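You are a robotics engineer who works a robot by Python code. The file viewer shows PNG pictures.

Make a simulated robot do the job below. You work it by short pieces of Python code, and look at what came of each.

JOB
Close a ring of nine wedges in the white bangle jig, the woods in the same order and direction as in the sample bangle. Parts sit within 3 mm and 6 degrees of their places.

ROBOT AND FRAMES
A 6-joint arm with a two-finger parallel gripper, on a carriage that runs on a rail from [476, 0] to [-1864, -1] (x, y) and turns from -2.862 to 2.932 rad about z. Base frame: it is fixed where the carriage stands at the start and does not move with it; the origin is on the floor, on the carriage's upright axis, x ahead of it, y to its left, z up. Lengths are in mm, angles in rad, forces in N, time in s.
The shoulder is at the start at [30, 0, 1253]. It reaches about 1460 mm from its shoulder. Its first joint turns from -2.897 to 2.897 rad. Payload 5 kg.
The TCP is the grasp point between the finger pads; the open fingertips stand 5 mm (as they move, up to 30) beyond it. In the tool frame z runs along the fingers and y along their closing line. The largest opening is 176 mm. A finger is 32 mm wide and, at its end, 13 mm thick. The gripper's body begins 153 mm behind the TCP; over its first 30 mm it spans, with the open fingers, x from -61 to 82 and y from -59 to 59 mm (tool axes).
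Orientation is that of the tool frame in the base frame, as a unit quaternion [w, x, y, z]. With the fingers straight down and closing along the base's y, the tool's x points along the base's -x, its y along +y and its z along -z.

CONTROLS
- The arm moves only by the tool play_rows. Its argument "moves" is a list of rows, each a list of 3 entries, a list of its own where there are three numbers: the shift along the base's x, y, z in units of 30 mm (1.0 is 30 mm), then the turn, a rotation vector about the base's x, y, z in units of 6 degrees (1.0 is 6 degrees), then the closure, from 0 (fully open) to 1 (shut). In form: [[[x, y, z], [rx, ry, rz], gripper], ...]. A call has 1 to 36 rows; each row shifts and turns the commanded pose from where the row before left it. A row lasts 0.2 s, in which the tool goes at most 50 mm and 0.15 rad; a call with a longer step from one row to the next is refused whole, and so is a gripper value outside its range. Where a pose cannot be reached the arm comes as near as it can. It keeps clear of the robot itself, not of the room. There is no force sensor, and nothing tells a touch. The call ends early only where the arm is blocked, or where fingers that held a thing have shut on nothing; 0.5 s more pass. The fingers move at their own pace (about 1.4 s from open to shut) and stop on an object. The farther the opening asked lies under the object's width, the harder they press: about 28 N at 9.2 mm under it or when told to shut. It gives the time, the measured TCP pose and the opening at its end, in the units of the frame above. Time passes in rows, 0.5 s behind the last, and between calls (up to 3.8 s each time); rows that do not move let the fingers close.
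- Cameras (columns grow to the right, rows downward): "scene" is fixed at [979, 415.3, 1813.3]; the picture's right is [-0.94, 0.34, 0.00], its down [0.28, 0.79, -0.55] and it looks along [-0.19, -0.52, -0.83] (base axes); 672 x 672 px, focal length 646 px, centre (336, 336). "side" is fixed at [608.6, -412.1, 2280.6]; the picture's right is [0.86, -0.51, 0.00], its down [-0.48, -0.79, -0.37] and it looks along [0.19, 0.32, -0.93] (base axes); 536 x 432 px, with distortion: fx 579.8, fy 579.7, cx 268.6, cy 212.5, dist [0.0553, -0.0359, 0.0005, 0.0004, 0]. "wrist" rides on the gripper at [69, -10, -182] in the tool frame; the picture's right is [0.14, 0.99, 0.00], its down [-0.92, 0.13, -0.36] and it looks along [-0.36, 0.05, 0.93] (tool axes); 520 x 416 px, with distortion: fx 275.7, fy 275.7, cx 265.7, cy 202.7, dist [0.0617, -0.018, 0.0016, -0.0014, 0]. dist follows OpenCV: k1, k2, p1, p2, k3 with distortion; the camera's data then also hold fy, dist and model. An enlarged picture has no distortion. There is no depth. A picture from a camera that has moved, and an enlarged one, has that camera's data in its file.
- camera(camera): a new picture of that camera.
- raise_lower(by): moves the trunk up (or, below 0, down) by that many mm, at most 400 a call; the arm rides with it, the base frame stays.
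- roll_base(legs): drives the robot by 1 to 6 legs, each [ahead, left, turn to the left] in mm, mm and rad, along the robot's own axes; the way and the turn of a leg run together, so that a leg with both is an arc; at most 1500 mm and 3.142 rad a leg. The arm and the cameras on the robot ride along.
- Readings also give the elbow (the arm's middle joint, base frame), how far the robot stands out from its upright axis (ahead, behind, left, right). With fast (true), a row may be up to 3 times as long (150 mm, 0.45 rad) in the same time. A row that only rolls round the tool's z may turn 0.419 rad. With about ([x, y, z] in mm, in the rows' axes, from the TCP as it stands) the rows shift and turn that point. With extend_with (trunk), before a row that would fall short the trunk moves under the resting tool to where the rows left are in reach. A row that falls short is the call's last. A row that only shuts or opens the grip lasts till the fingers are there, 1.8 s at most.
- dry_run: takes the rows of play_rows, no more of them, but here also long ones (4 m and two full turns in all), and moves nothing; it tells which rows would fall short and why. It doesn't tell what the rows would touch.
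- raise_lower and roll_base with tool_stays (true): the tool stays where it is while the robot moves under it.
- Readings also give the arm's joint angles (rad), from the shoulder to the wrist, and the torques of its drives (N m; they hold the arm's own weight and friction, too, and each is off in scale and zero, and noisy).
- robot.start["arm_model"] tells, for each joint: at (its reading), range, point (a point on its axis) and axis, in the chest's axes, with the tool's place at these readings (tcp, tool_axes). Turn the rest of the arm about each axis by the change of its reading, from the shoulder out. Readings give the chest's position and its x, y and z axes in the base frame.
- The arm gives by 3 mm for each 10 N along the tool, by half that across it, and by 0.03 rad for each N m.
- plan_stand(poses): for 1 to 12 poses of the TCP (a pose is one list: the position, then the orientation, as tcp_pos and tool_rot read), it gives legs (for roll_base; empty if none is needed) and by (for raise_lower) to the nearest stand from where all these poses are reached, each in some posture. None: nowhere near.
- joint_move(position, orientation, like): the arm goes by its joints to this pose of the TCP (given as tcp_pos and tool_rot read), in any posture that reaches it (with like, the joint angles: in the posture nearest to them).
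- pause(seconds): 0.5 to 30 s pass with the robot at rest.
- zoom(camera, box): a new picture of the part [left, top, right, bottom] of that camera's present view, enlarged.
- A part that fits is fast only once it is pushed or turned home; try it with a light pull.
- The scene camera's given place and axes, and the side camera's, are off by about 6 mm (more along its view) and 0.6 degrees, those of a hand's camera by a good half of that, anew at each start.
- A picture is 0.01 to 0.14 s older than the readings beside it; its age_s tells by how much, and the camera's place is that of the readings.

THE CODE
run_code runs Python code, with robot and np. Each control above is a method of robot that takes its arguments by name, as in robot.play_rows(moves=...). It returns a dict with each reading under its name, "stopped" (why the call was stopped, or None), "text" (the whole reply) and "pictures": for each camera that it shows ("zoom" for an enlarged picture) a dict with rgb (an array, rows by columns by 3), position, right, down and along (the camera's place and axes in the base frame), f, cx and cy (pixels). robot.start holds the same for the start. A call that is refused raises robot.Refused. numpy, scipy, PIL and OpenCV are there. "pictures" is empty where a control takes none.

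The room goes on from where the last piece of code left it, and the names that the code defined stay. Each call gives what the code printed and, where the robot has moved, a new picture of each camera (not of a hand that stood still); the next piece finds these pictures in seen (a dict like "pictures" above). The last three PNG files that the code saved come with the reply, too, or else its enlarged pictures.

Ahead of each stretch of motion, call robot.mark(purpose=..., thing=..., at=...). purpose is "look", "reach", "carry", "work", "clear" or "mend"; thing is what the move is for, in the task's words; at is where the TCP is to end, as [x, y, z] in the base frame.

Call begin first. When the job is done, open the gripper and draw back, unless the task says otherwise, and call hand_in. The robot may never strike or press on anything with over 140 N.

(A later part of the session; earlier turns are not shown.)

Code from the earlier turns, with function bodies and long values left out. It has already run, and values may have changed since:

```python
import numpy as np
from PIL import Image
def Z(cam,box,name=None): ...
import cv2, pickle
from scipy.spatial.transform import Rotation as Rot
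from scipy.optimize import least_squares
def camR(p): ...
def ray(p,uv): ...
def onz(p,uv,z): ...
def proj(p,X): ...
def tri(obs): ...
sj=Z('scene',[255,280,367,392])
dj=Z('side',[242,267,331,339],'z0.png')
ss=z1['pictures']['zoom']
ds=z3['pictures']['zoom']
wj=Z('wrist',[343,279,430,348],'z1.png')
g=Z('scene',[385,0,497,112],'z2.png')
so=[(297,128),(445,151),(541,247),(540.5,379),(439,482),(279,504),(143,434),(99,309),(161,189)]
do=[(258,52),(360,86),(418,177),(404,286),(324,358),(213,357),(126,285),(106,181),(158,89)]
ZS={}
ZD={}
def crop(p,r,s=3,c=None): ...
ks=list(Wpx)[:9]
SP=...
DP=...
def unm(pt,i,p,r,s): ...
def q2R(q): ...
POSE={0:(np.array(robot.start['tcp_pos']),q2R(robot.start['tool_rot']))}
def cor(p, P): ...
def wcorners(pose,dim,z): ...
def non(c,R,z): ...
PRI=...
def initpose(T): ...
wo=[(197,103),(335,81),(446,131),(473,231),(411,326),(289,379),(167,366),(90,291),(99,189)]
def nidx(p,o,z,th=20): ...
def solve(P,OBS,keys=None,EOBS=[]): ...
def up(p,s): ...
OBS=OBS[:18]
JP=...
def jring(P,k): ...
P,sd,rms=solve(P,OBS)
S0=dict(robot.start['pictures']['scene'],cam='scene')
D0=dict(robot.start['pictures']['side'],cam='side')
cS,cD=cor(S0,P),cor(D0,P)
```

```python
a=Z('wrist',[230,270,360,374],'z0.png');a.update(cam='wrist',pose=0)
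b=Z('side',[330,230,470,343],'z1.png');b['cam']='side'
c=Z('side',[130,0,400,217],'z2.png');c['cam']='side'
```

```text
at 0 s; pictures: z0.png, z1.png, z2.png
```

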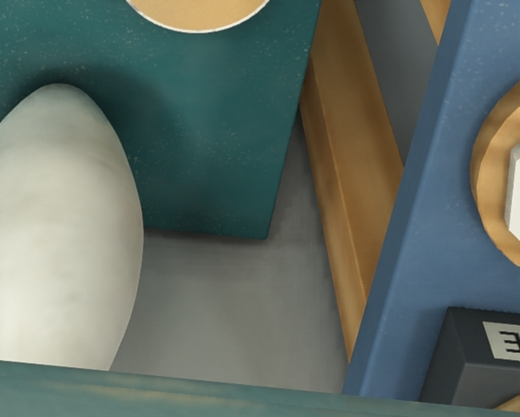

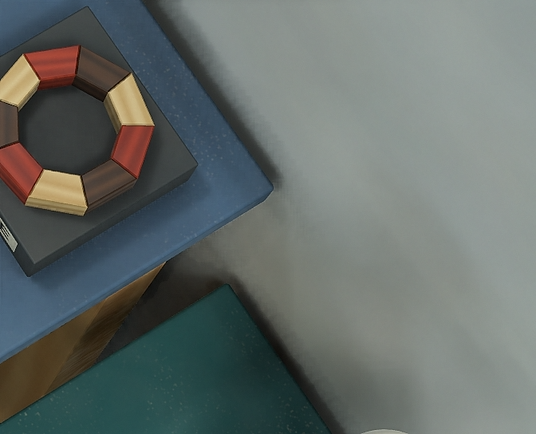

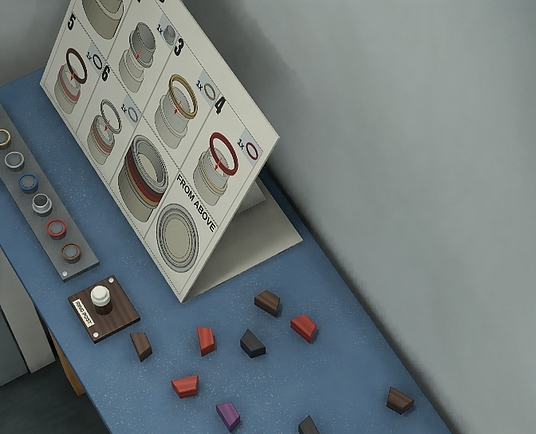

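```python
a=Z('wrist',[300,190,430,294],'z0.png');a.update(cam='wrist',pose=0)
b=Z('scene',[30,0,200,170],'z1.png');b['cam']='scene'
c=Z('wrist',[420,170,520,250],'z2.png');c.update(cam='wrist',pose=0)
```

```text
at 0 s; pictures: z0.png, z1.png, z2.png
```

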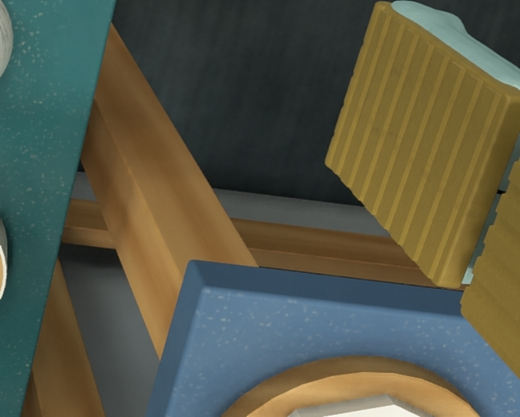

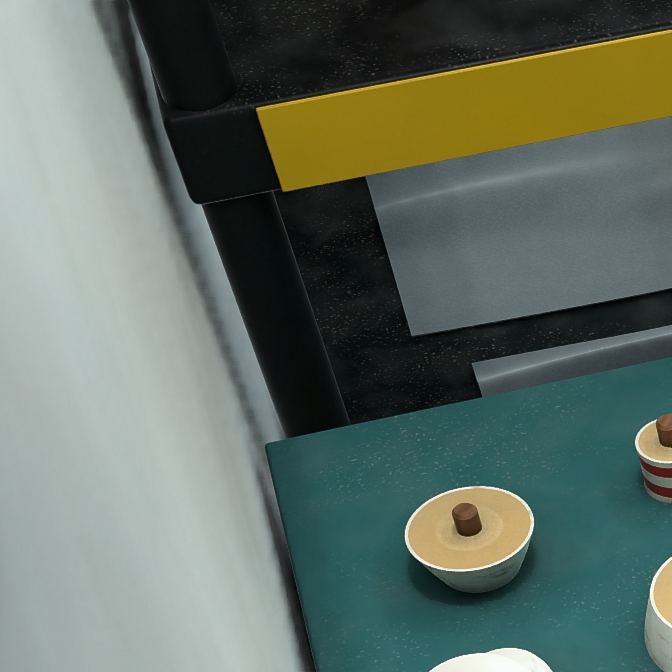

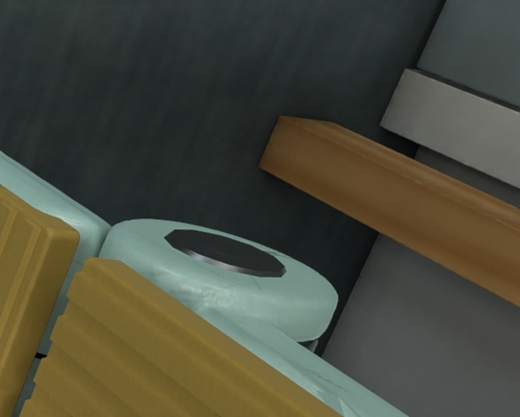

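```python
print(onz(cor(a,P),[(78,171),(215,188),(360,206)],0))
print('table back edge',onz(cD,[(402,279),(285,118)],899))
W0=dict(robot.start['pictures']['wrist'],cam='wrist',pose=0)
Image.fromarray(up(W0,2)).save('z0.png')
f1=Z('wrist',[70,140,170,220],'z1.png');f1.update(cam='wrist',pose=0)
f2=Z('wrist',[360,180,460,260],'z2.png');f2.update(cam='wrist',pose=0)
t,R=POSE[0];print(R.T@(W0['position']-t),camR(W0)@R)
```

```text
[[1104.    -73.31    0.  ]
 [1103.86  116.88    0.  ]
 [1103.72  320.5     0.  ]]
table back edge [[1099.3  -250.65  899.  ]
 [1092.71  286.63  899.  ]]
[  67.9   -9.7 -182.7] [[ 0.14  0.99 -0.  ]
 [-0.92  0.13 -0.36]
 [-0.36  0.05  0.93]]
at 0 s; pictures: z0.png, z1.png, z2.png
```

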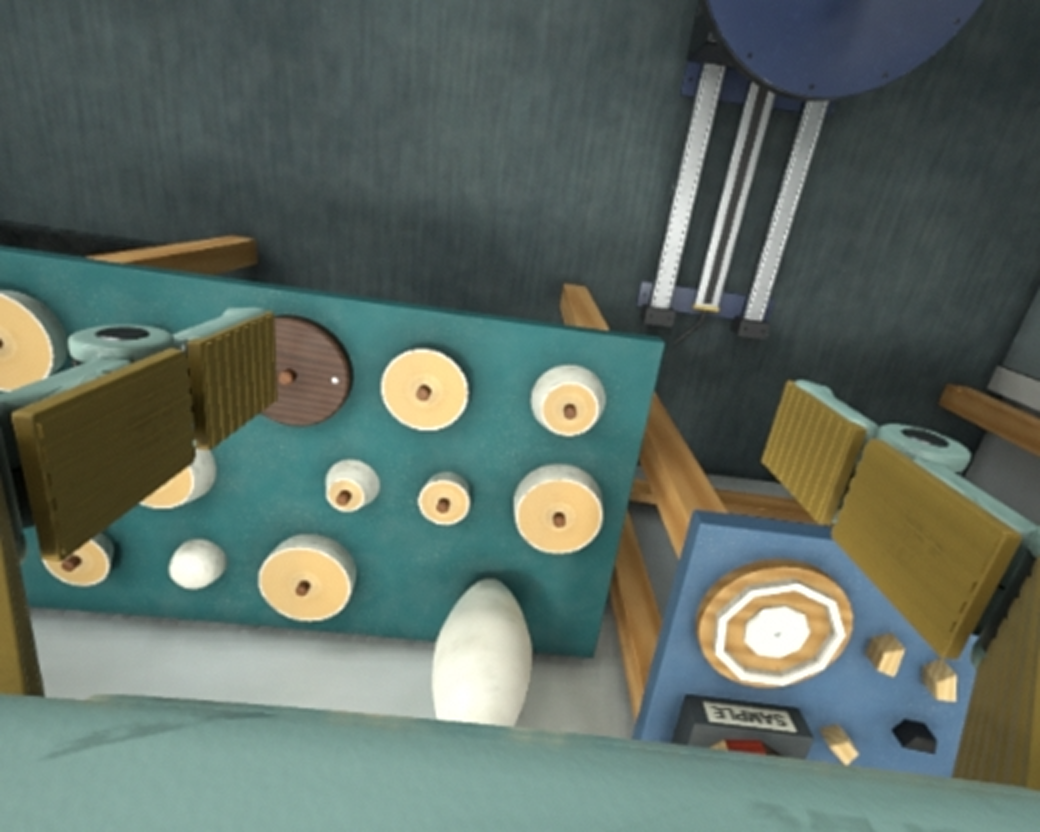

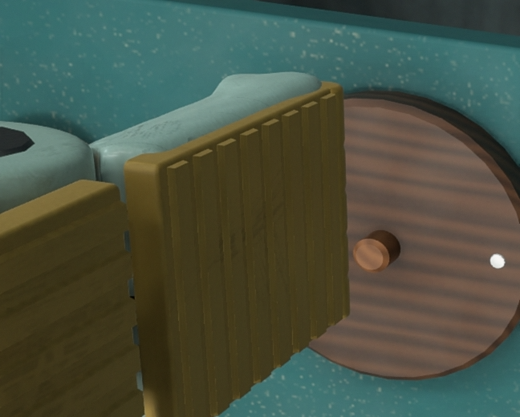

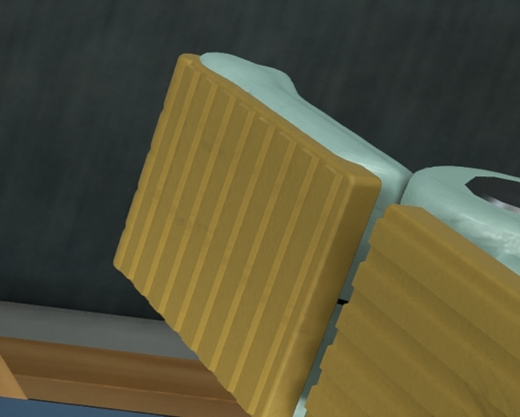

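```python
import itertools
def plan_search():
    res=[]
    for sh in range(3):
        col={s:'MBR'[(s-sh)%3] for s in range(9)}
        sl={c:[s for s in range(9) if col[s]==c] for c in 'MBR'}
        for pm,pb,pr in itertools.product(itertools.permutations('123'),repeat=3):
            asg={}
            for c,pp in zip('MBR',(pm,pb,pr)):
                for s,n in zip(sl[c],pp):asg[s]=c+n
            opt={}
            for s,k in asg.items():
                o=[]
                for sg in(1,-1):
                    f0=(P[k][2]+90*sg)%360;f1=(40*s+90*sg)%360
                    if not(30<f0<340 and 15<f1<325):continue
                    if k=='B1' and sg!=1:continue
                    if k=='B2' and sg!=1:continue
                    o.append((f0,f1,sg))
                opt[s]=o
            if not all(opt.values()):continue
            s0=[s for s in asg if asg[s]=='M1'][0]
            st={(0,0,f1):(abs(f0-180)+abs(f1-f0),[('M1',s0,round(f0),f1,sg)]) for f0,f1,sg in opt[s0]}
            for n in range(8):
                ns={}
                for (l,r,f),(c,seq) in st.items():
                    for l2,r2,s in((l+1,r,(s0-l-1)%9),(l,r+1,(s0+r+1)%9)):
                        if asg[s] in('B1','B2','R3') and n<2:continue
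                        if asg[s] in('B1','B2') and n==7:continue
                        for f0,f1,sg in opt[s]:
                            cc=c+abs(f0-f)+abs(f1-f0);key=(l2,r2,f1)
                            if key not in ns or cc<ns[key][0]:ns[key]=(cc,seq+[(asg[s],s,round(f0),f1,sg)])
                st=ns
            if st:
                c,seq=min(st.values());res.append((round(c),sh,seq))
    return sorted(res)
res=plan_search()
for sh in range(3):
    for r in [r for r in res if r[1]==sh][:3]:print(r)
def Rtool(phi,tilt=0):
    # phi: heading of the tool's x; tilt>0 leans the hand toward the tool's +x
    x=np.array([np.cos(np.radians(phi)),np.sin(np.radians(phi)),0]);z=np.array([0,0,-1.]);y=np.cross(z,x)
    return Rot.from_rotvec(np.cross([0,0,1.],x)*np.radians(tilt)).as_matrix()@np.c_[x,y,z]
CMD={'p':np.array(robot.start['tcp_pos'],float),'phi':180.,'tilt':0.,'g':0.}
def gv(w): return 1-w/176.
def sstep(x): x=np.clip(x,0,1);return x*x*(3-2*x)
def trap(t,a=0.25):
    t=np.clip(t,0,1);v=1/(1-a)
    return np.where(t<a,v*t*t/(2*a),np.where(t>1-a,1-v*(1-t)**2/(2*a),v*(t-a/2)))
def path(c,p1,phi,tilt=0,g=None,up=0,dn=0,h0=0,h1=0,vmax=42,gspan=None,nmin=4):
    p0=c['p'];p1=np.array(p1,float);ez=np.array([0,0,1.]);a=p0+up*ez;b=p1+dn*ez
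    t=np.linspace(0,1,300)[:,None]
    B=(1-t)**3*a+3*(1-t)**2*t*(a+h0*ez)+3*(1-t)*t*t*(b+h1*ez)+t**3*b
    pts=np.vstack([p0,B,p1]);s=np.r_[0,np.cumsum(np.linalg.norm(np.diff(pts,axis=0),axis=1))];L=max(s[-1],1e-6)
    g=c['g'] if g is None else g
    for n in range(nmin,60):
        tt=np.arange(n+1)/n;ss_=trap(tt,0.35)*L
        tf=np.linspace(0,1,500);sf=trap(tf,0.35)*L
        t0=np.interp(up,sf,tf);t1=np.interp(L-dn,sf,tf)
        u=trap((tt-t0)/(t1-t0),0.15)
        X=np.c_[[np.interp(ss_,s,pts[:,i]) for i in range(3)]].T
        ph=c['phi']+u*(phi-c['phi']);ti=c['tilt']+u*(tilt-c['tilt'])
        if np.diff(ss_).max()<=vmax and np.hypot(np.diff(ph),np.diff(ti)).max()<=8.2:break
    G=np.where(tt>t0,g,c['g']) if gspan is None else c['g']+(g-c['g'])*np.clip((tt-gspan[0])/(gspan[1]-gspan[0]),0,1)
    return [dict(p=X[i],phi=ph[i],tilt=ti[i],g=float(G[i])) for i in range(1,n+1)]
def rows(way,c=None):
    c=c or CMD;out=[]
    for w in way:
        rv=Rot.from_matrix(Rtool(w['phi'],w['tilt'])@Rtool(c['phi'],c['tilt']).T).as_rotvec()
        out.append([((w['p']-c['p'])/30).tolist(),(np.degrees(rv)/6).tolist(),float(w['g'])]);c=w
    return out
LOG=[]
def play(way):
    global CMD,last
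    r=robot.play_rows(moves=rows(way));CMD=dict(way[-1]);last=r
    i=len(POSE);POSE[i]=(np.array(r['tcp_pos']),q2R(r['tool_rot']));LOG.append((i,dict(CMD),r))
    e=Rot.from_matrix(POSE[i][1]@Rtool(CMD['phi'],CMD['tilt']).T).as_rotvec()
    print('pose',i,'rows',len(way),'t',r['t'],'stopped',r['stopped'],'cmd',CMD['p'],'read-cmd',POSE[i][0]-CMD['p'],'rot err deg',np.degrees(e),'grip',r['grip_width'])
    print('  joints',r['joint angles'],'torques',r['joint torques'])
    if 'wrist' in r['pictures']:print('  cam in tool',POSE[i][1].T@(r['pictures']['wrist']['position']-POSE[i][0]))
    return r
way=path(CMD,[P['M1'][0],P['M1'][1],985],P['M1'][2]+90,g=gv(38),h1=70,gspan=(0.1,0.8))
print(len(way));print(robot.dry_run(moves=rows(way))['text'])
```

```text
(916, 0, [('M1', 0, 184, 90, 1), ('R1', 8, 163, 50, 1), ('B3', 7, 82, 190, -1), ('M3', 6, 228, 150, -1), ('B1', 1, 116, 130, 1), ('R3', 5, 285, 290, 1), ('B2', 4, 295, 250, 1), ('R2', 2, 249, 170, 1), ('M2', 3, 201, 210, 1)])
(948, 0, [('M1', 0, 184, 90, 1), ('R2', 8, 69, 230, -1), ('B3', 7, 82, 190, -1), ('M3', 6, 228, 150, -1), ('B1', 1, 116, 130, 1), ('R1', 2, 163, 170, 1), ('M2', 3, 201, 210, 1), ('B2', 4, 295, 250, 1), ('R3', 5, 285, 290, 1)])
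(986, 0, [('M1', 0, 184, 90, 1), ('R1', 8, 163, 50, 1), ('B3', 7, 82, 190, -1), ('M3', 6, 228, 150, -1), ('B1', 1, 116, 130, 1), ('R2', 5, 249, 290, 1), ('B2', 4, 295, 250, 1), ('R3', 2, 285, 170, 1), ('M2', 3, 201, 210, 1)])
(835, 1, [('M1', 4, 184, 250, 1), ('R2', 3, 249, 210, 1), ('B3', 5, 262, 290, 1), ('B2', 2, 295, 170, 1), ('M2', 1, 201, 130, 1), ('R1', 0, 163, 90, 1), ('B1', 8, 116, 50, 1), ('R3', 6, 105, 150, -1), ('M3', 7, 228, 190, -1)])
(844, 1, [('M1', 1, 184, 130, 1), ('R1', 0, 163, 90, 1), ('B3', 8, 82, 230, -1), ('M3', 7, 228, 190, -1), ('R3', 6, 105, 150, -1), ('B1', 2, 116, 170, 1), ('B2', 5, 295, 290, 1), ('R2', 3, 249, 210, 1), ('M2', 4, 201, 250, 1)])
(916, 1, [('M1', 1, 184, 130, 1), ('R1', 0, 163, 90, 1), ('B3', 8, 82, 230, -1), ('M3', 7, 228, 190, -1), ('R2', 6, 69, 150, -1), ('B1', 2, 116, 170, 1), ('B2', 5, 295, 290, 1), ('R3', 3, 285, 210, 1), ('M2', 4, 201, 250, 1)])
(871, 2, [('M1', 5, 184, 290, 1), ('R2', 4, 249, 250, 1), ('B3', 6, 82, 150, -1), ('R3', 7, 105, 190, -1), ('B2', 3, 295, 210, 1), ('M2', 2, 201, 170, 1), ('R1', 1, 163, 130, 1), ('B1', 0, 116, 90, 1), ('M3', 8, 48, 50, 1)])
(1011, 2, [('M1', 5, 184, 290, 1), ('B3', 6, 82, 150, -1), ('R2', 7, 69, 190, -1), ('R3', 4, 285, 250, 1), ('B2', 3, 295, 210, 1), ('M2', 2, 201, 170, 1), ('R1', 1, 163, 130, 1), ('B1', 0, 116, 90, 1), ('M3', 8, 48, 50, 1)])
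(1027, 2, [('M1', 5, 184, 290, 1), ('R2', 4, 249, 250, 1), ('B3', 6, 82, 150, -1), ('R3', 7, 105, 190, -1), ('M3', 8, 228, 230, -1), ('B2', 0, 295, 90, 1), ('B1', 3, 116, 210, 1), ('M2', 2, 201, 170, 1), ('R1', 1, 163, 130, 1)])
21
every row is in reach
at 0 s; pictures: scene, wrist, side
```

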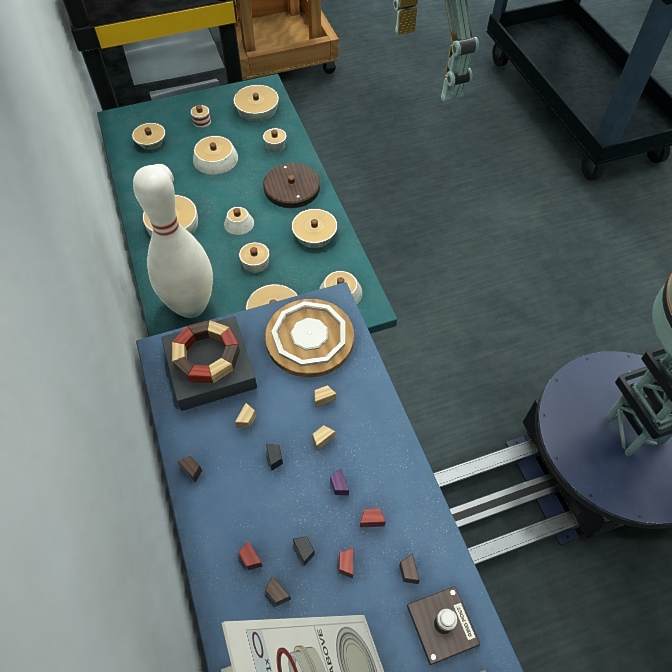

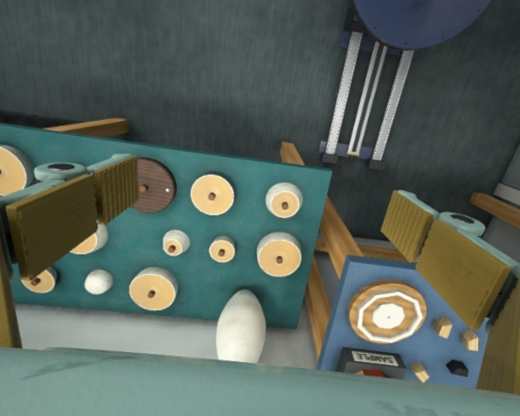

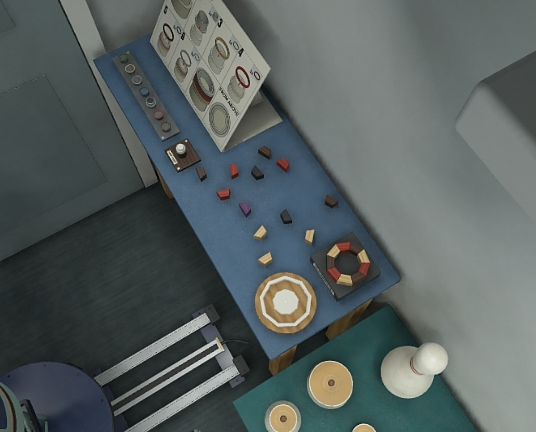

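```python
way=path(CMD,[P['M1'][0],P['M1'][1],985],P['M1'][2]+90,g=gv(38),h1=70,gspan=(0.1,0.8))
robot.mark(purpose='reach',thing='first pale wedge',at=[836,-40,938])
r=play(way)
```

```text
pose 1 rows 21 t 4.7 stopped None cmd [836.33 -40.17 985.  ] read-cmd [-0.83 -0.23 -1.4 ] rot err deg [-0.11 -0.   -0.15] grip 37.6
  joints [0.049, 0.799, 0.0, 1.724, -0.003, 0.62, -0.108] torques [7.28, -64.81, 0.99, -14.78, 0.21, 0.25, 0.13]
at 5 s; pictures: scene, wrist, side
```

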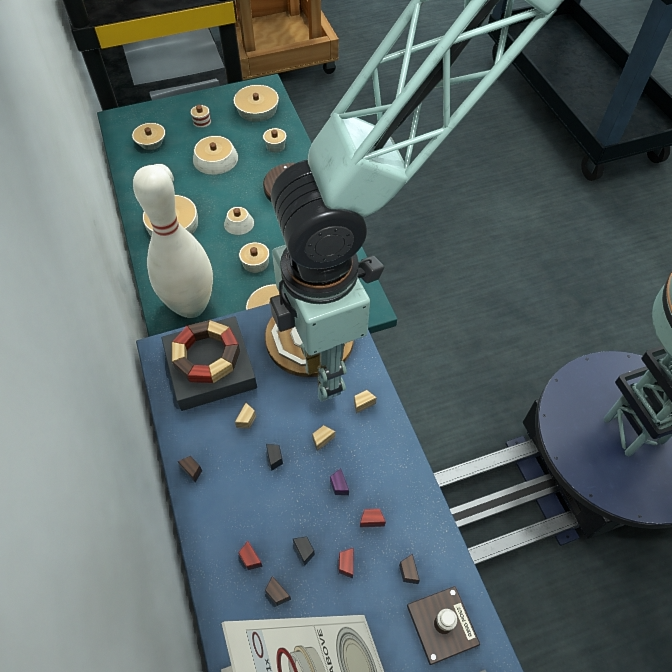

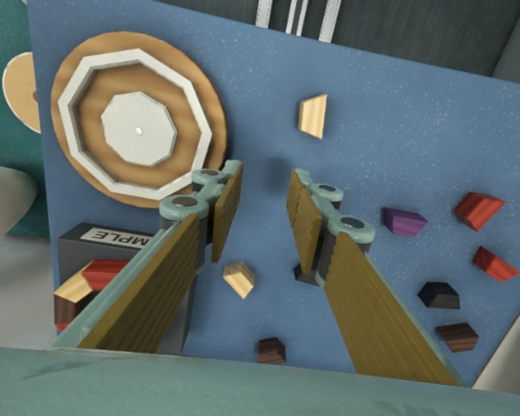

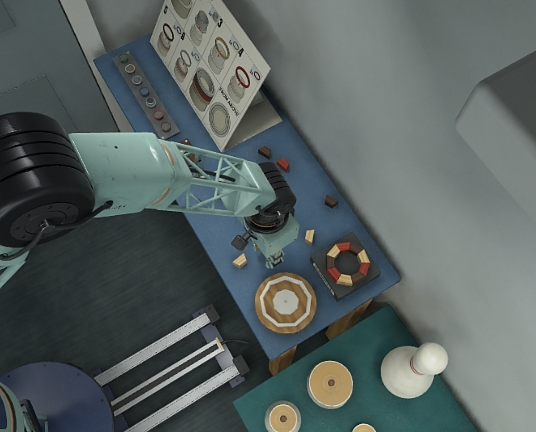

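```python
def curpose(): return len(POSE)-1
def CAM(cam):
    p=robot.camera(camera=cam)['pictures'][cam];p['cam']=cam;p['pose']=curpose();return p
def ZX(cam,X,mag=6,name=None,base=None):
    b=base or CAM(cam);h,w=b['rgb'].shape[:2];u,v=proj(cor(b,P),X)[0];bw,bh=w/mag,h/mag
    l=int(round(np.clip(u-bw/2,0,w-bw)));t=int(round(np.clip(v-bh/2,0,h-bh)))
    p=Z(cam,[l,t,min(w,l+int(round(bw))),min(h,t+int(round(bh)))],name);p['cam']=cam;p['pose']=curpose();return p
print(r['text'])
W1=CAM('wrist');S1=CAM('scene');D1=CAM('side')
t,R=POSE[1];print(W1['position'],R.T@(W1['position']-t));print((camR(W1)@R*1000))
print((camR(W0)@POSE[0][1]*1000))
a=Z('scene',[260,220,400,420],'z0.png');a['cam']='scene';gs=a
b=Z('side',[220,170,330,280],'z1.png');b['cam']='side';gd=b
Image.fromarray(np.abs(S1['rgb'].astype(int)-S0['rgb']).clip(0,80).astype(np.uint8)*3).save('z2.png')
```

```text
t: 4.7
tcp_pos: [835.5, -40.4, 983.6]
tool_rot: [0.0, -0.03, 1.0, -0.001]
grip_width: 37.6
joint angles: [0.049, 0.799, 0.0, 1.724, -0.003, 0.62, -0.108]
joint torques: [7.28, -64.81, 0.99, -14.78, 0.21, 0.25, 0.13]
elbow: [526.1, -24.5, 1673.8]
joints allow a turn about the tool's z of: [3.142, -2.793]
trunk travel left (down, up): [-220.0, 130.0]
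robot x, y, heading: [1.3, -1.2, 0.002]
stands out: [897.0, 2094.0, 354.0, 247.0]
chest position: [-0.2, -0.7, 1251.9]
chest axes: [[1.0, 0.0, -0.0001], [0.0, 1.0, 0.0], [0.0001, 0.0, 1.0]]
[ 768.7  -53.9 1166.9] [  67.5    -9.84 -183.28]
[[ 138.78  990.3     0.03]
 [-923.04  129.38 -362.21]
 [-358.81   50.34  932.08]]
[[ 138.6  990.4   -0.6]
 [-922.9  128.9 -362.8]
 [-359.2   50.8  931.9]]
at 5 s; pictures: z0.png, z1.png, z2.png
```

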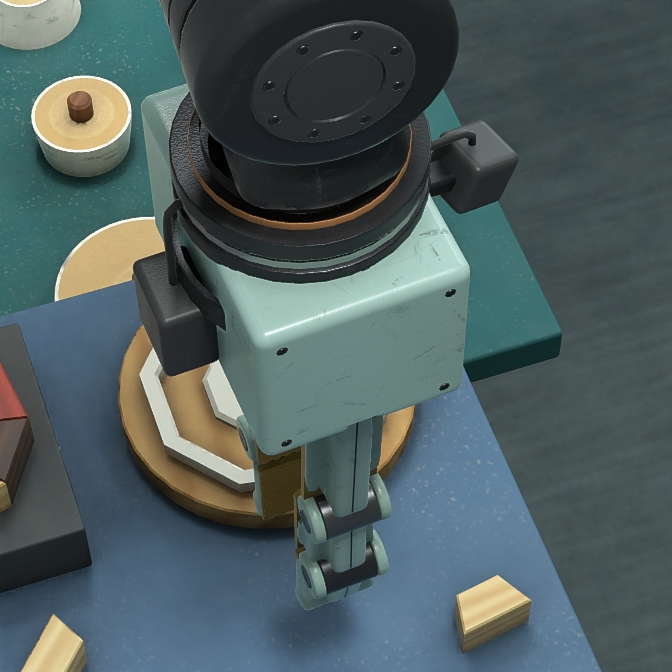

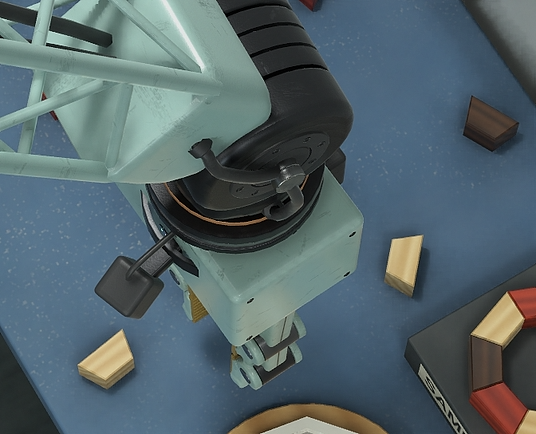

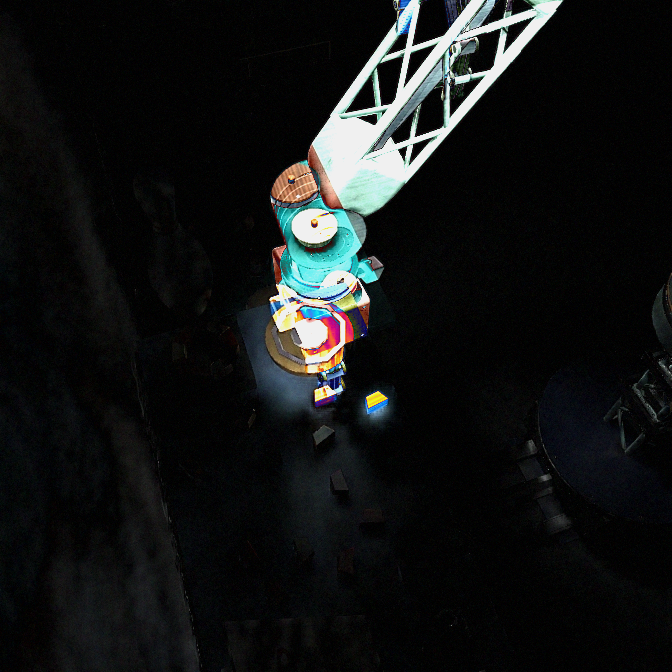

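```python
S2=CAM('scene');W2=CAM('wrist')
def blob(p,box):
    im=p['rgb'].astype(int);m=(im[...,0]>im[...,2]+25);l,t,r_,b=box;ys,xs=np.nonzero(m[t:b,l:r_]);return xs.mean()+l,ys.mean()+t
for p in (r['pictures']['scene'],S1,S2):print(blob(p,(347,385,400,420)))
print(robot.camera(camera='wrist')['text'])
print(W2['position'],W1['position'])
Image.fromarray(up(W2,2)).save('z0.png');Image.fromarray(S2['rgb']).save('z1.png')
```

```text
Traceback (most recent call last):
  File "code15", line 5, in <module>
    for p in (r['pictures']['scene'],S1,S2):print(blob(p,(347,385,400,420)))
              ~~~~~~~~~~~~~^^^^^^^^^
KeyError: 'scene'
at 5 s; pictures: none, as the robot has not moved
```

```python
S3=CAM('scene')
for p in (seen['scene'],S1,S2,S3):print(blob(p,(347,385,400,420)))
print(robot.camera(camera='wrist')['text'])
print(W2['position'],W1['position'],seen['wrist']['position'])
Image.fromarray(up(W2,2)).save('z0.png');Image.fromarray(S3['rgb']).save('z1.png')
```

```text
(np.float64(363.72200772200773), np.float64(399.2972972972973))
(np.float64(375.2566037735849), np.float64(400.5660377358491))
(np.float64(375.2706766917293), np.float64(400.5864661654135))
(np.float64(375.23396226415093), np.float64(400.57735849056604))
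taken
[ 768.7  -53.9 1166.9] [ 768.7  -53.9 1166.9] [ 769.   -53.9 1166.7]
at 5 s; pictures: z0.png, z1.png
```

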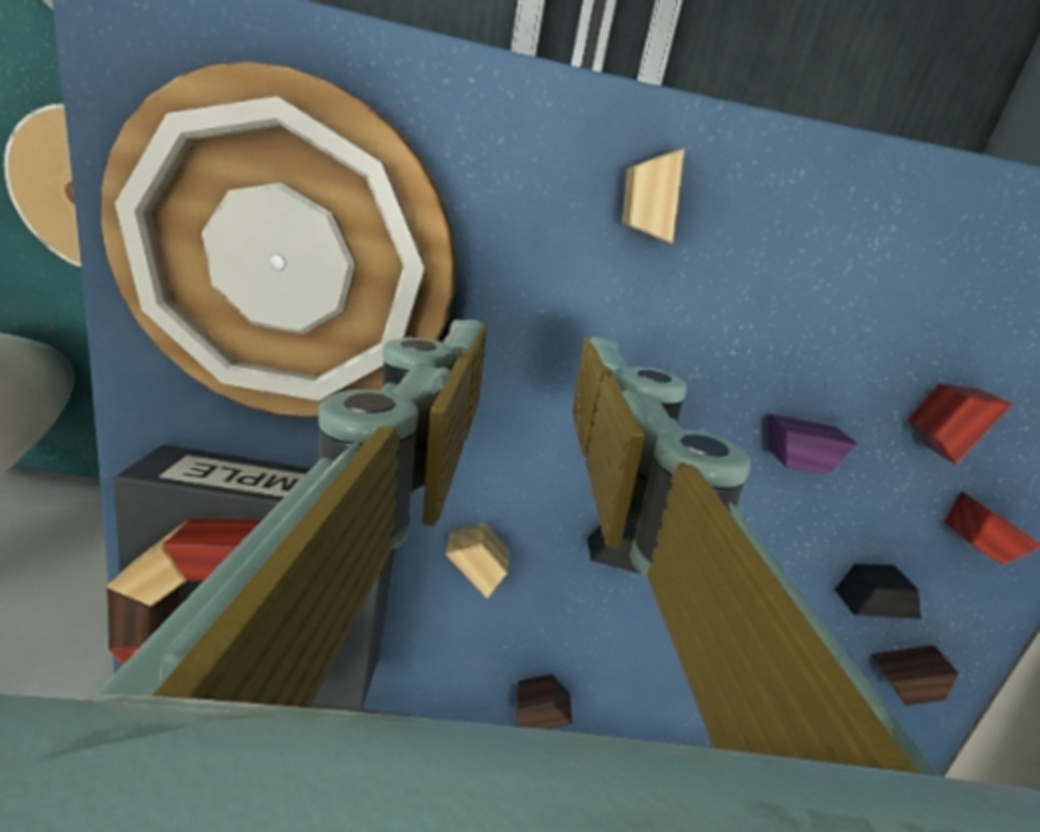

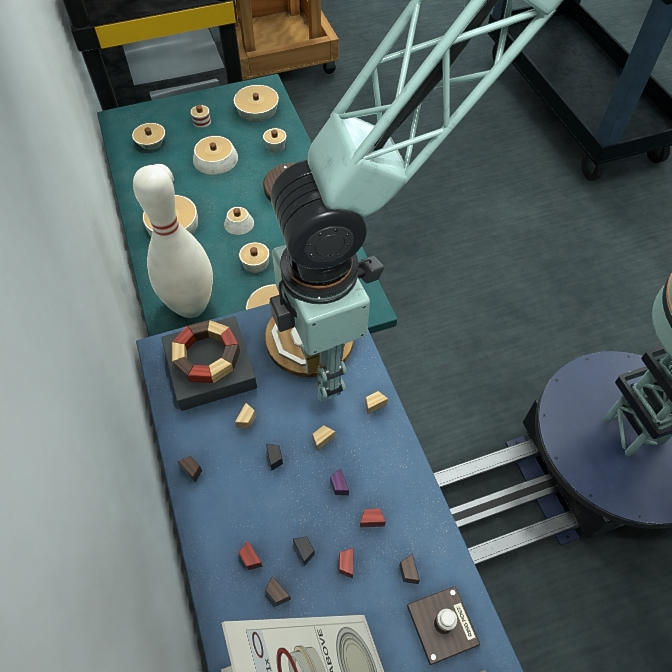

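```python
from scipy.spatial import ConvexHull
from scipy.ndimage import map_coordinates, gaussian_filter1d
P['M1n']=np.r_[onz(cor(gs,P),[(494,600)],919)[0,:2],97.]
print(P['M1n'])
def wverts(P,k):
    z=P['zt'][0] if not k.startswith('s') else P['zf'][0]
    return wv(P[k],P['dim'],z)
def wv(pose,dim,z):
    w,Lo,Li,h=dim;c=0.75
    return np.r_[wcorners(pose,dim,z),wcorners(pose,(w-2*c,Lo-2*c*1.428,Li-2*c*0.7,h+c),z)[:4]]
def edge_obs(p,vf,edges,P,rng=5,n=8,sig=0.6,thr=5,span=(0.12,0.88)):
    c=cor(p,P);V=vf(P);im=p['rgb'].astype(float);H,Wd=im.shape[:2]
    A=[];B=[];T=[];U=[];N=[];s=np.arange(-rng-2,rng+2.01,0.5)
    for i,j in edges:
        e=proj(c,V[[i,j]]);d=e[1]-e[0];L=np.linalg.norm(d)
        if L<8:continue
        d/=L;nr=np.array([-d[1],d[0]])
        for t in np.linspace(*span,int(np.clip(L/8,2,n))):
            u=proj(c,V[i]*(1-t)+V[j]*t)[0]
            if not(rng+4<u[0]<Wd-rng-4 and rng+4<u[1]<H-rng-4):continue
            pts=u+s[:,None,None]*nr+np.arange(-2,3)[None,:,None]*d-0.5
            pr=np.stack([map_coordinates(im[...,ch],[pts[...,1],pts[...,0]],order=1).mean(1) for ch in range(3)],1)
            gr=np.linalg.norm(gaussian_filter1d(pr,1.4,axis=0,order=1),axis=1)*2
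            m=4+int(np.argmax(gr[4:-4]))
            if gr[m]<thr or gr[m]<gr[m-1] or gr[m]<gr[m+1]:continue
            o=s[m]+0.5*0.5*(gr[m-1]-gr[m+1])/(gr[m-1]-2*gr[m]+gr[m+1])
            A.append(i);B.append(j);T.append(t);U.append(u+o*nr);N.append(nr)
    if not A:return None
    T=np.array(T)[:,None]
    def fn(Q):V=vf(Q);return V[A]*(1-T)+V[B]*T
    return (p,fn,np.array(U),np.array(N),sig)
def sil(p,vf,P):
    h=ConvexHull(proj(cor(p,P),vf(P))).vertices;return list(zip(h,np.roll(h,-1)))
def wedge_obs(p,k,P,rng):
    vf=lambda Q:wverts(Q,k);return edge_obs(p,vf,sil(p,vf,P),P,rng)
JK=['jo','job','ji','jc','jb','ct','cc','cb']
def jverts(Q):return np.vstack([jring(Q,k) for k in JK])
def jig_obs(p,P,rng,sides=range(9),parts='oic'):
    pos=cor(p,P)['position'];V=jverts(P);E=[]
    for i in sides:
        j=(i+1)%9;a=np.radians(P['jig'][2]+20+40*i);n=np.array([np.cos(a),np.sin(a),0])
        def sl(k):o=9*JK.index(k);d=pos-(V[o+i]+V[o+j])/2;return d@n/d[2]
        def add(k):o=9*JK.index(k);E.append((o+i,o+j))
        if 'o' in parts:add('jo')
        if 'i' in parts and -0.0<sl('jc')<0.7:add('jc')
        if 'i' in parts and sl('jc')<-0.2:add('jc')
        if 'c' in parts and sl('cc')>-0.7:add('cc')
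    return edge_obs(p,jverts,E,P,rng)
def draw(p,eos,P,s=2):
    im=up(p,s).copy()
    for e in eos:
        if e is None or e[0] is not p:continue
        for u,m in zip(e[2],proj(cor(p,P),e[1](P))):
            cv2.circle(im,tuple(np.round(u*s-.5).astype(int).tolist()),2,(0,255,0),-1);cv2.circle(im,tuple(np.round(m*s-.5).astype(int).tolist()),1,(255,0,255),-1)
    return im
def X3(k):return [P[k][0],P[k][1],P['zt'][0]+10]
V1={k:ZX('wrist',X3(k),5,base=W2) for k in('M1n','M3','R1','R2','B2')}
V1['jig']=ZX('wrist',X3('jig'),2.3,base=W2)
m1s=ZX('scene',X3('M1n'),base=S3);m1d=ZX('side',X3('M1n'),base=D1)
ft=Z('wrist',[205,140,335,244],'z1.png');ft.update(cam='wrist',pose=1)
fs=ZX('scene',[836,-40,965],base=S3);fd=ZX('side',[836,-40,965],base=D1)
Image.fromarray(np.hstack([crop(fs,160,3),crop(fd,120,4)])).save('z2.png')
def wire(p,V,P,s=1,im=None,col=(0,255,0)):
    im=up(p,s).copy() if im is None else im;u=(proj(cor(p,P),V)*s-.5)*16
    n=4 if len(V)==12 else 9
    for o in range(0,8 if n==4 else len(V),n):cv2.polylines(im,[np.round(u[o:o+n]).astype(np.int32)],True,col,1,cv2.LINE_AA,4)
    return im
ims=[wire(p,wverts(P,k) if k!='jig' else jverts(P)[:9],P)[:410] for k,p in V1.items()]
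Image.fromarray(np.vstack([np.hstack(ims[:3]),np.hstack(ims[3:])])).save('z0.png')
```

```text
[760.95  -2.95  97.  ]
at 5 s; pictures: z1.png, z2.png, z0.png
```

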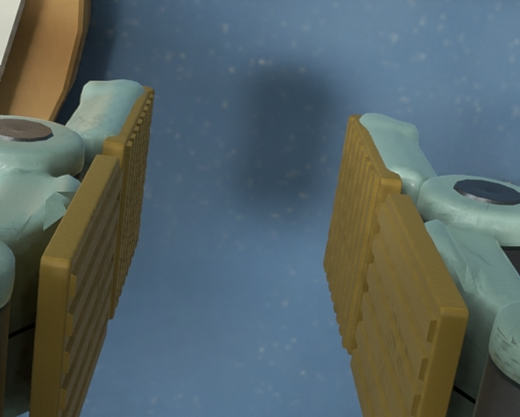

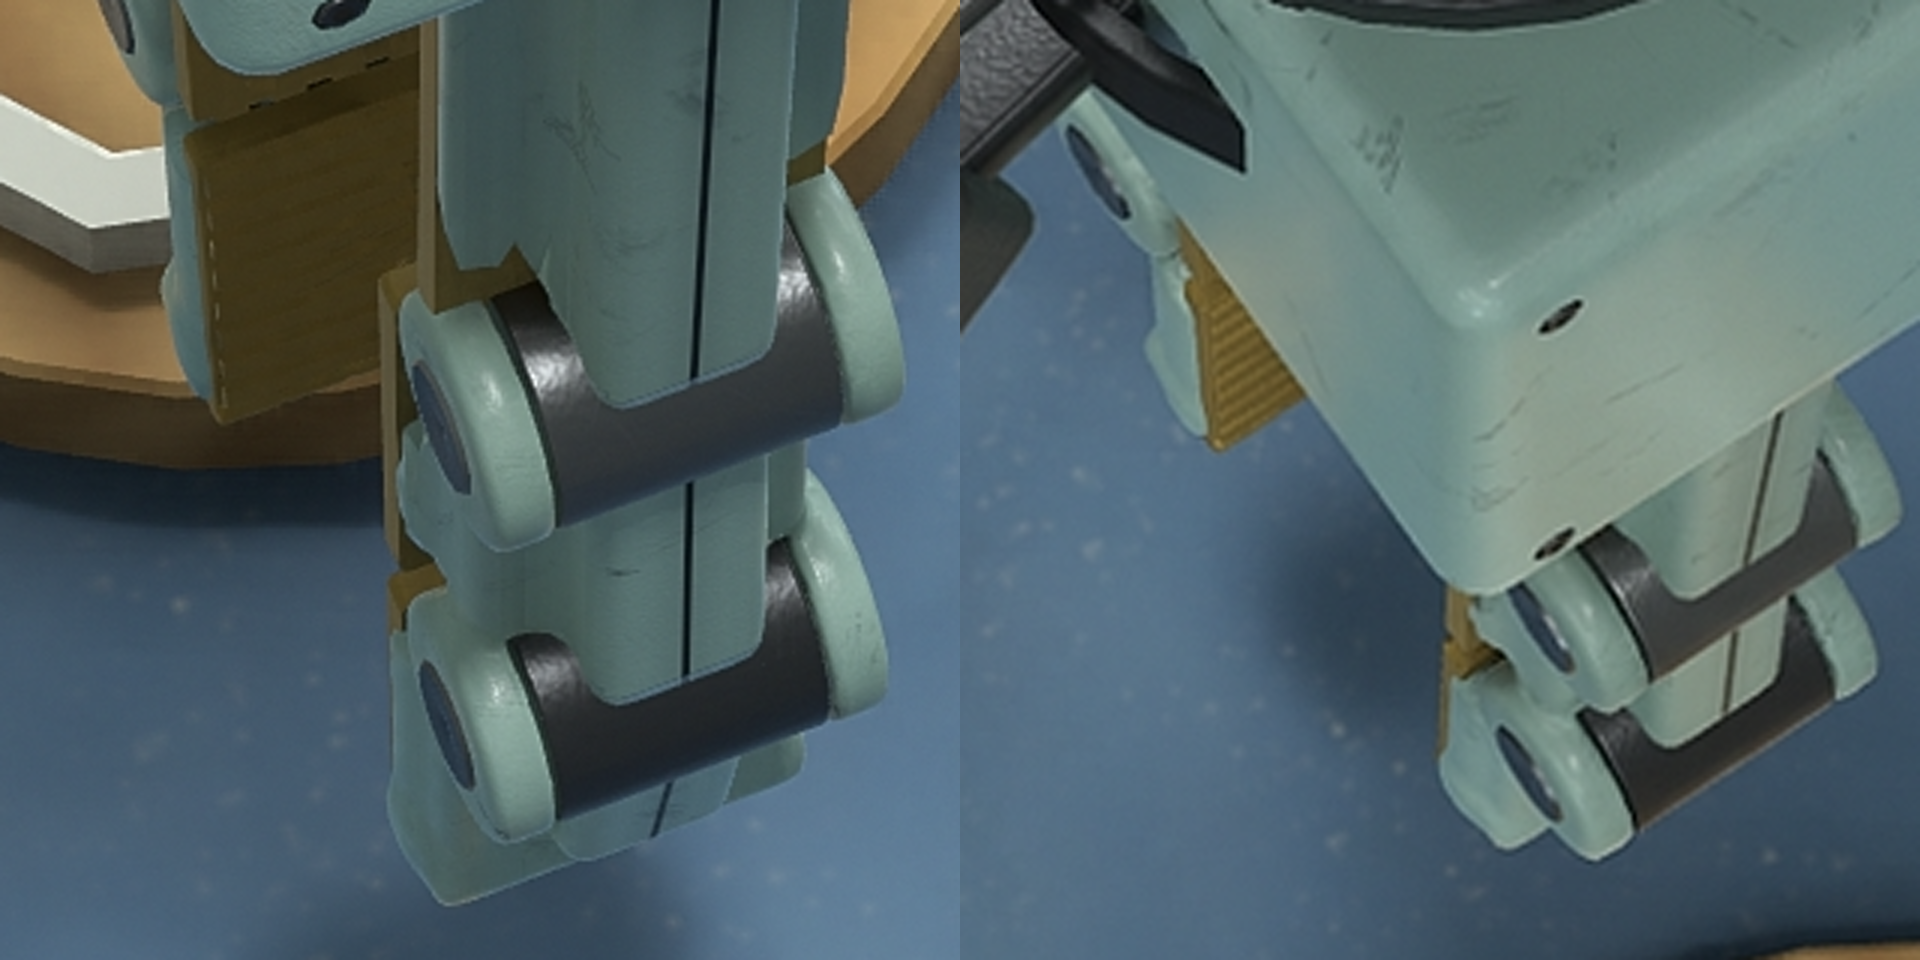

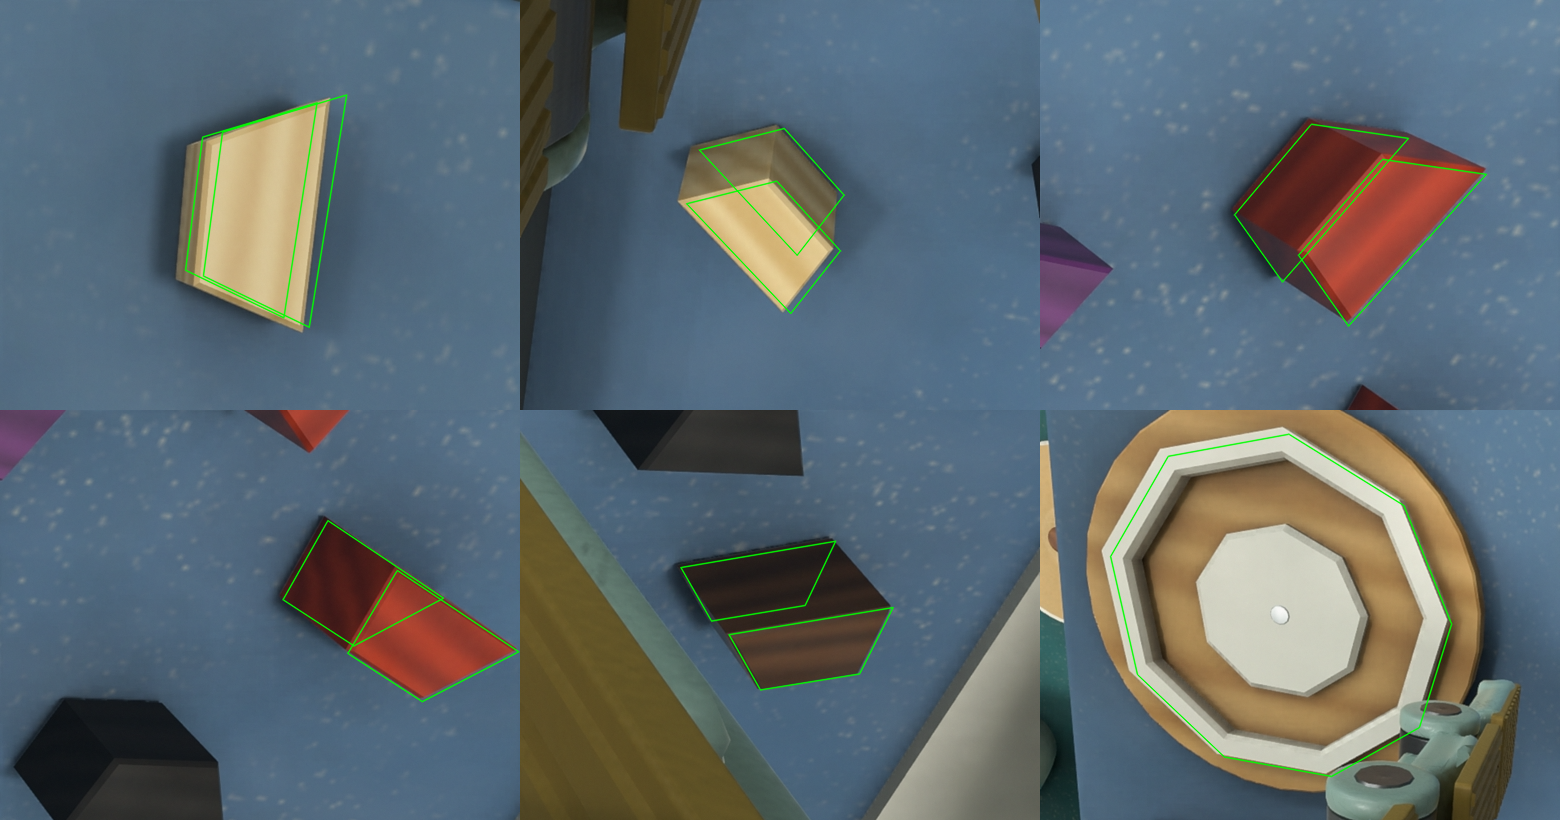

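```python
import time
def addpose(i):
    P['n%d'%i]=np.zeros(6);PRI['n%d'%i]=(np.zeros(6),np.array([.5,.5,.5,1.2,1.2,1.2]))
addpose(0);addpose(1)
def cobs(p,vf,pts,s=1.5,lim=None):
    pts=np.array(pts,float);m=proj(cor(p,P),vf(P))[:lim];idx=[int(np.argmin(np.linalg.norm(m-x,axis=1))) for x in pts]
    return (p,(lambda Q:vf(Q)[idx]),pts,s)
wf=lambda k:(lambda Q:wverts(Q,k))
O2=[cobs(V1['M1n'],wf('M1n'),[(330,99),(303,331),(193,287),(203,141)],lim=4),
cobs(V1['M3'],wf('M3'),np.array([(678,201),(770,177),(834,249),(783,312)])-[520,0],lim=4),
cobs(V1['R1'],wf('R1'),np.array([(1486,168),(1348,323),(1296,251),(1381,152)])-[1040,0],lim=4),
cobs(V1['jig'],jverts,np.array([(1283,427),(1402,499),(1450,621),(1219,756),(1130,672),(1102,551),(1160,449)])-[1040,410],lim=9)]
t0=time.time();P,sd,rms=solve(P,OBS+O2);print(rms,time.time()-t0)
ITEMS=[(ZS[k],k,None) for k in ks]+[(ZD[k],k,None) for k in ks]+[(m1s,'M1n',None),(m1d,'M1n',None)]+[(p,'jig',range(9)) for p in(sj,dj,wj)]+[(V1[k],k,None) for k in('M1n','M3','R1','R2','B2')]+[(V1['jig'],'jig',range(2,9))]
def gather(items,rng):
    E=[jig_obs(p,P,rng,sd_) if k=='jig' else wedge_obs(p,k,P,rng) for p,k,sd_ in items];return [e for e in E if e]
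for rng in(3,2):
    EO=gather(ITEMS,rng);P,sd,rms=solve(P,OBS[18:],EOBS=EO);print(rms,time.time()-t0)
for k in P:print(k,P[k],sd[k])
ims=[draw(p,EO,P,1)[:410] for k,p in V1.items()]
Image.fromarray(np.vstack([np.hstack(ims[:3]),np.hstack(ims[3:])])).save('z0.png')
def intool(X,i):t,R=POSE[i];return (np.array(X)-t)@R
# fingertip corners
def onplane(p,uv,i,ax,val):
    c=cor(p,P);o=intool(c['position'],i);d=ray(c,uv)@POSE[i][1];return o+d*((val-o[ax])/d[:,ax])[:,None]
print('wrist x=16',onplane(ft,[(154,87),(349,116)],1,0,16),' x=-16',onplane(ft,[(323,266)],1,0,-16))
print('scene',onplane(fs,[(224/3+176,423/3+176)],1,1,-18.8))
print('side',onplane(fd,[((1218-960)/4+148,450/4+fd['rgb'].shape[0]//2-120)],1,1,18.8))
print('open',onplane(f1,[(341,84)],0,0,16),onplane(f1,[(350,318)],0,0,-16),onplane(f2,[(180,55)],0,0,16),onplane(f2,[(113,265)],0,0,-16),onplane(g,[(78,210),(181,190)],0,1,-88))
```

```text
0.6353339202724645 2.514896869659424
0.683027569344955 8.218964099884033
0.5365833256156347 12.976577997207642
scene [ 1.86 -5.04  0.74 10.73  0.74  5.53] [2.16 2.37 2.65 0.44 0.94 1.29]
side [ 0.58 -1.97  2.71 -3.59 -6.07  0.97] [2.13 2.19 2.98 0.75 0.82 1.43]
wrist [ 0.6   0.44  3.08  0.17  3.08 -1.82] [1.94 1.95 2.83 0.9  0.97 1.51]
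zt [899.91] [2.89]
dim [19.01 36.02 22.11 20.19] [0.03 0.06 0.05 0.05]
jig [ 820.85 -154.88   20.07] [2.01 1.98 0.09]
jo [ 62.9  921.07] [0.08 2.89]
M1 [835.47 -40.03  93.39] [2.   1.98 0.22]
M2 [859.86  25.38 110.98] [2.01 1.98 0.22]
M3 [959.32 -43.71 -42.46] [2.05 2.02 0.16]
R1 [833.04 166.24  73.  ] [2.02 1.99 0.16]
R2 [888.53 211.91 158.75] [2.04 2.02 0.13]
R3 [1010.84  161.31 -165.1 ] [2.08 2.06 0.18]
B1 [1057.32    8.25   26.  ] [2.09 2.06 0.18]
B2 [ 988.88  217.65 -155.2 ] [2.08 2.06 0.17]
B3 [812.4  249.01 172.16] [2.03 2.01 0.22]
ji [55.35] [0.09]
jc [ 53.71 919.03] [0.07 2.89]
zf [913.27] [2.89]
ct [ 29.99 917.9 ] [0.07 2.89]
cc [ 32.22 916.03] [0.05 2.89]
M1n [763.26  -3.41  99.51] [1.98 1.96 0.15]
n0 [-0.   -0.03  0.07 -0.17  0.87 -0.37] [0.48 0.48 0.42 0.9  0.91 0.91]
n1 [ 0.03  0.06 -0.11  0.19 -0.59  0.2 ] [0.47 0.48 0.42 0.89 0.91 0.91]
wrist x=16 [[ 16.   -19.78  30.98]
 [ 16.    18.38  28.87]]  x=-16 [[-16.    18.61  29.82]]
scene [[-15.7  -18.8   27.19]]
side [[15.89 18.8  28.61]]
open [[ 16.   -90.28   7.07]] [[-16.   -89.24   5.19]] [[16.   88.49  6.19]] [[-16.    88.47   6.09]] [[-15.96 -88.     4.16]
 [ 15.99 -88.     4.61]]
at 5 s; pictures: z0.png
```

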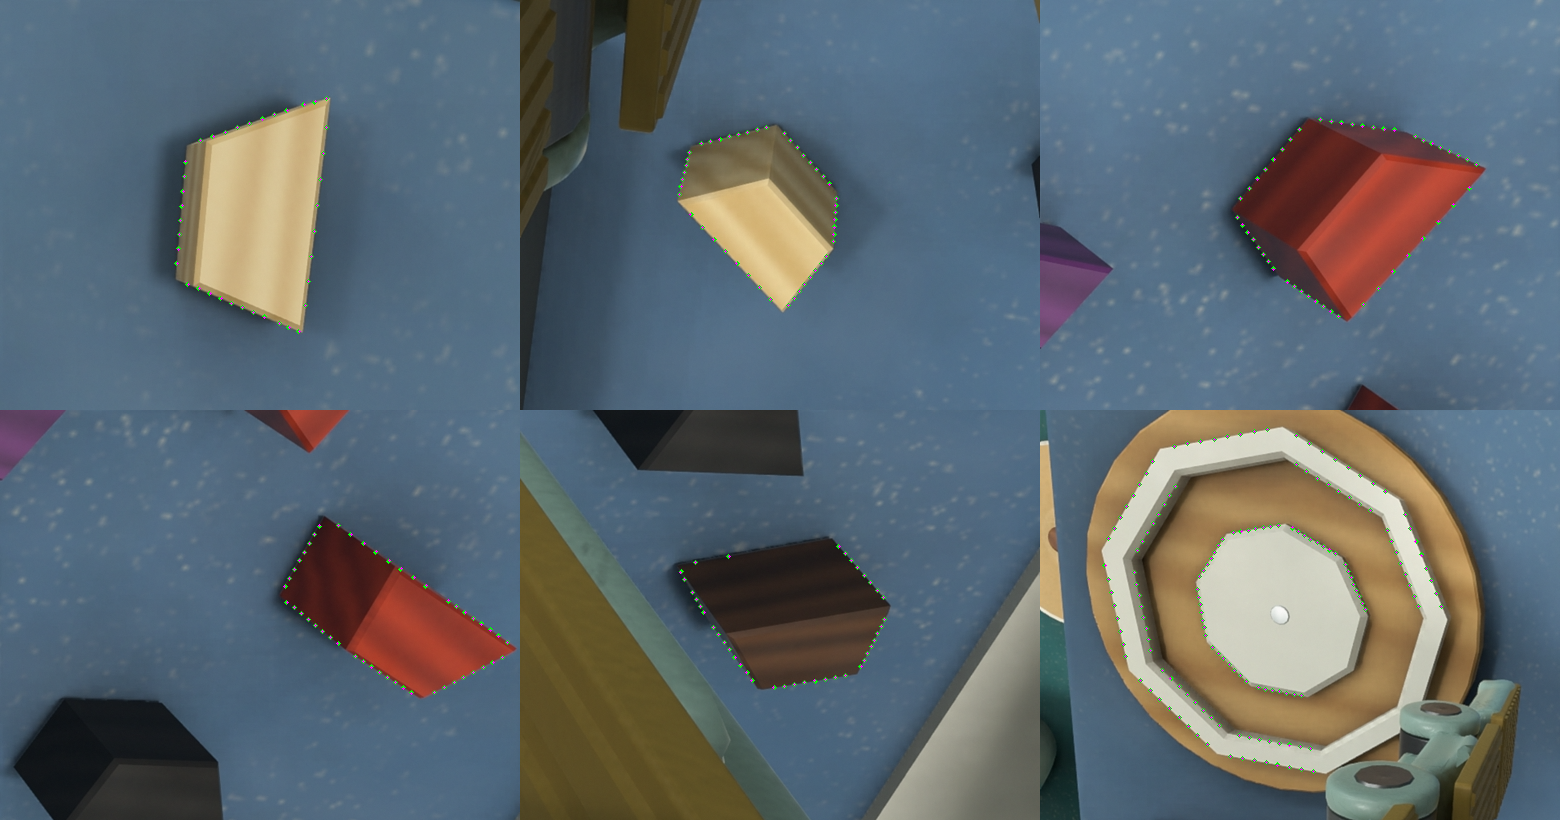

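```python
OFF=np.array([-0.7,-0.4,-1.3])
def dirv(a):return np.array([np.cos(np.radians(a)),np.sin(np.radians(a)),0])
tg=np.r_[P['M1n'][:2],940.5]
robot.mark(purpose='reach',thing='first pale wedge',at=tg.tolist())
r=play(path(CMD,tg-OFF+[0,0,17],P['M1n'][2]+90,dn=3,h1=20,vmax=25))
```

```text
pose 2 rows 6 t 6.5 stopped None cmd [763.96  -3.01 958.8 ] read-cmd [-0.56  1.31  0.2 ] rot err deg [-0.1  -0.12  0.01] grip 37.6
  joints [0.002, 0.764, 0.0, 1.911, -0.003, 0.466, -0.166] torques [6.63, -59.77, 0.45, -12.72, 0.16, 0.39, 0.12]
at 6 s; pictures: scene, wrist, side
```

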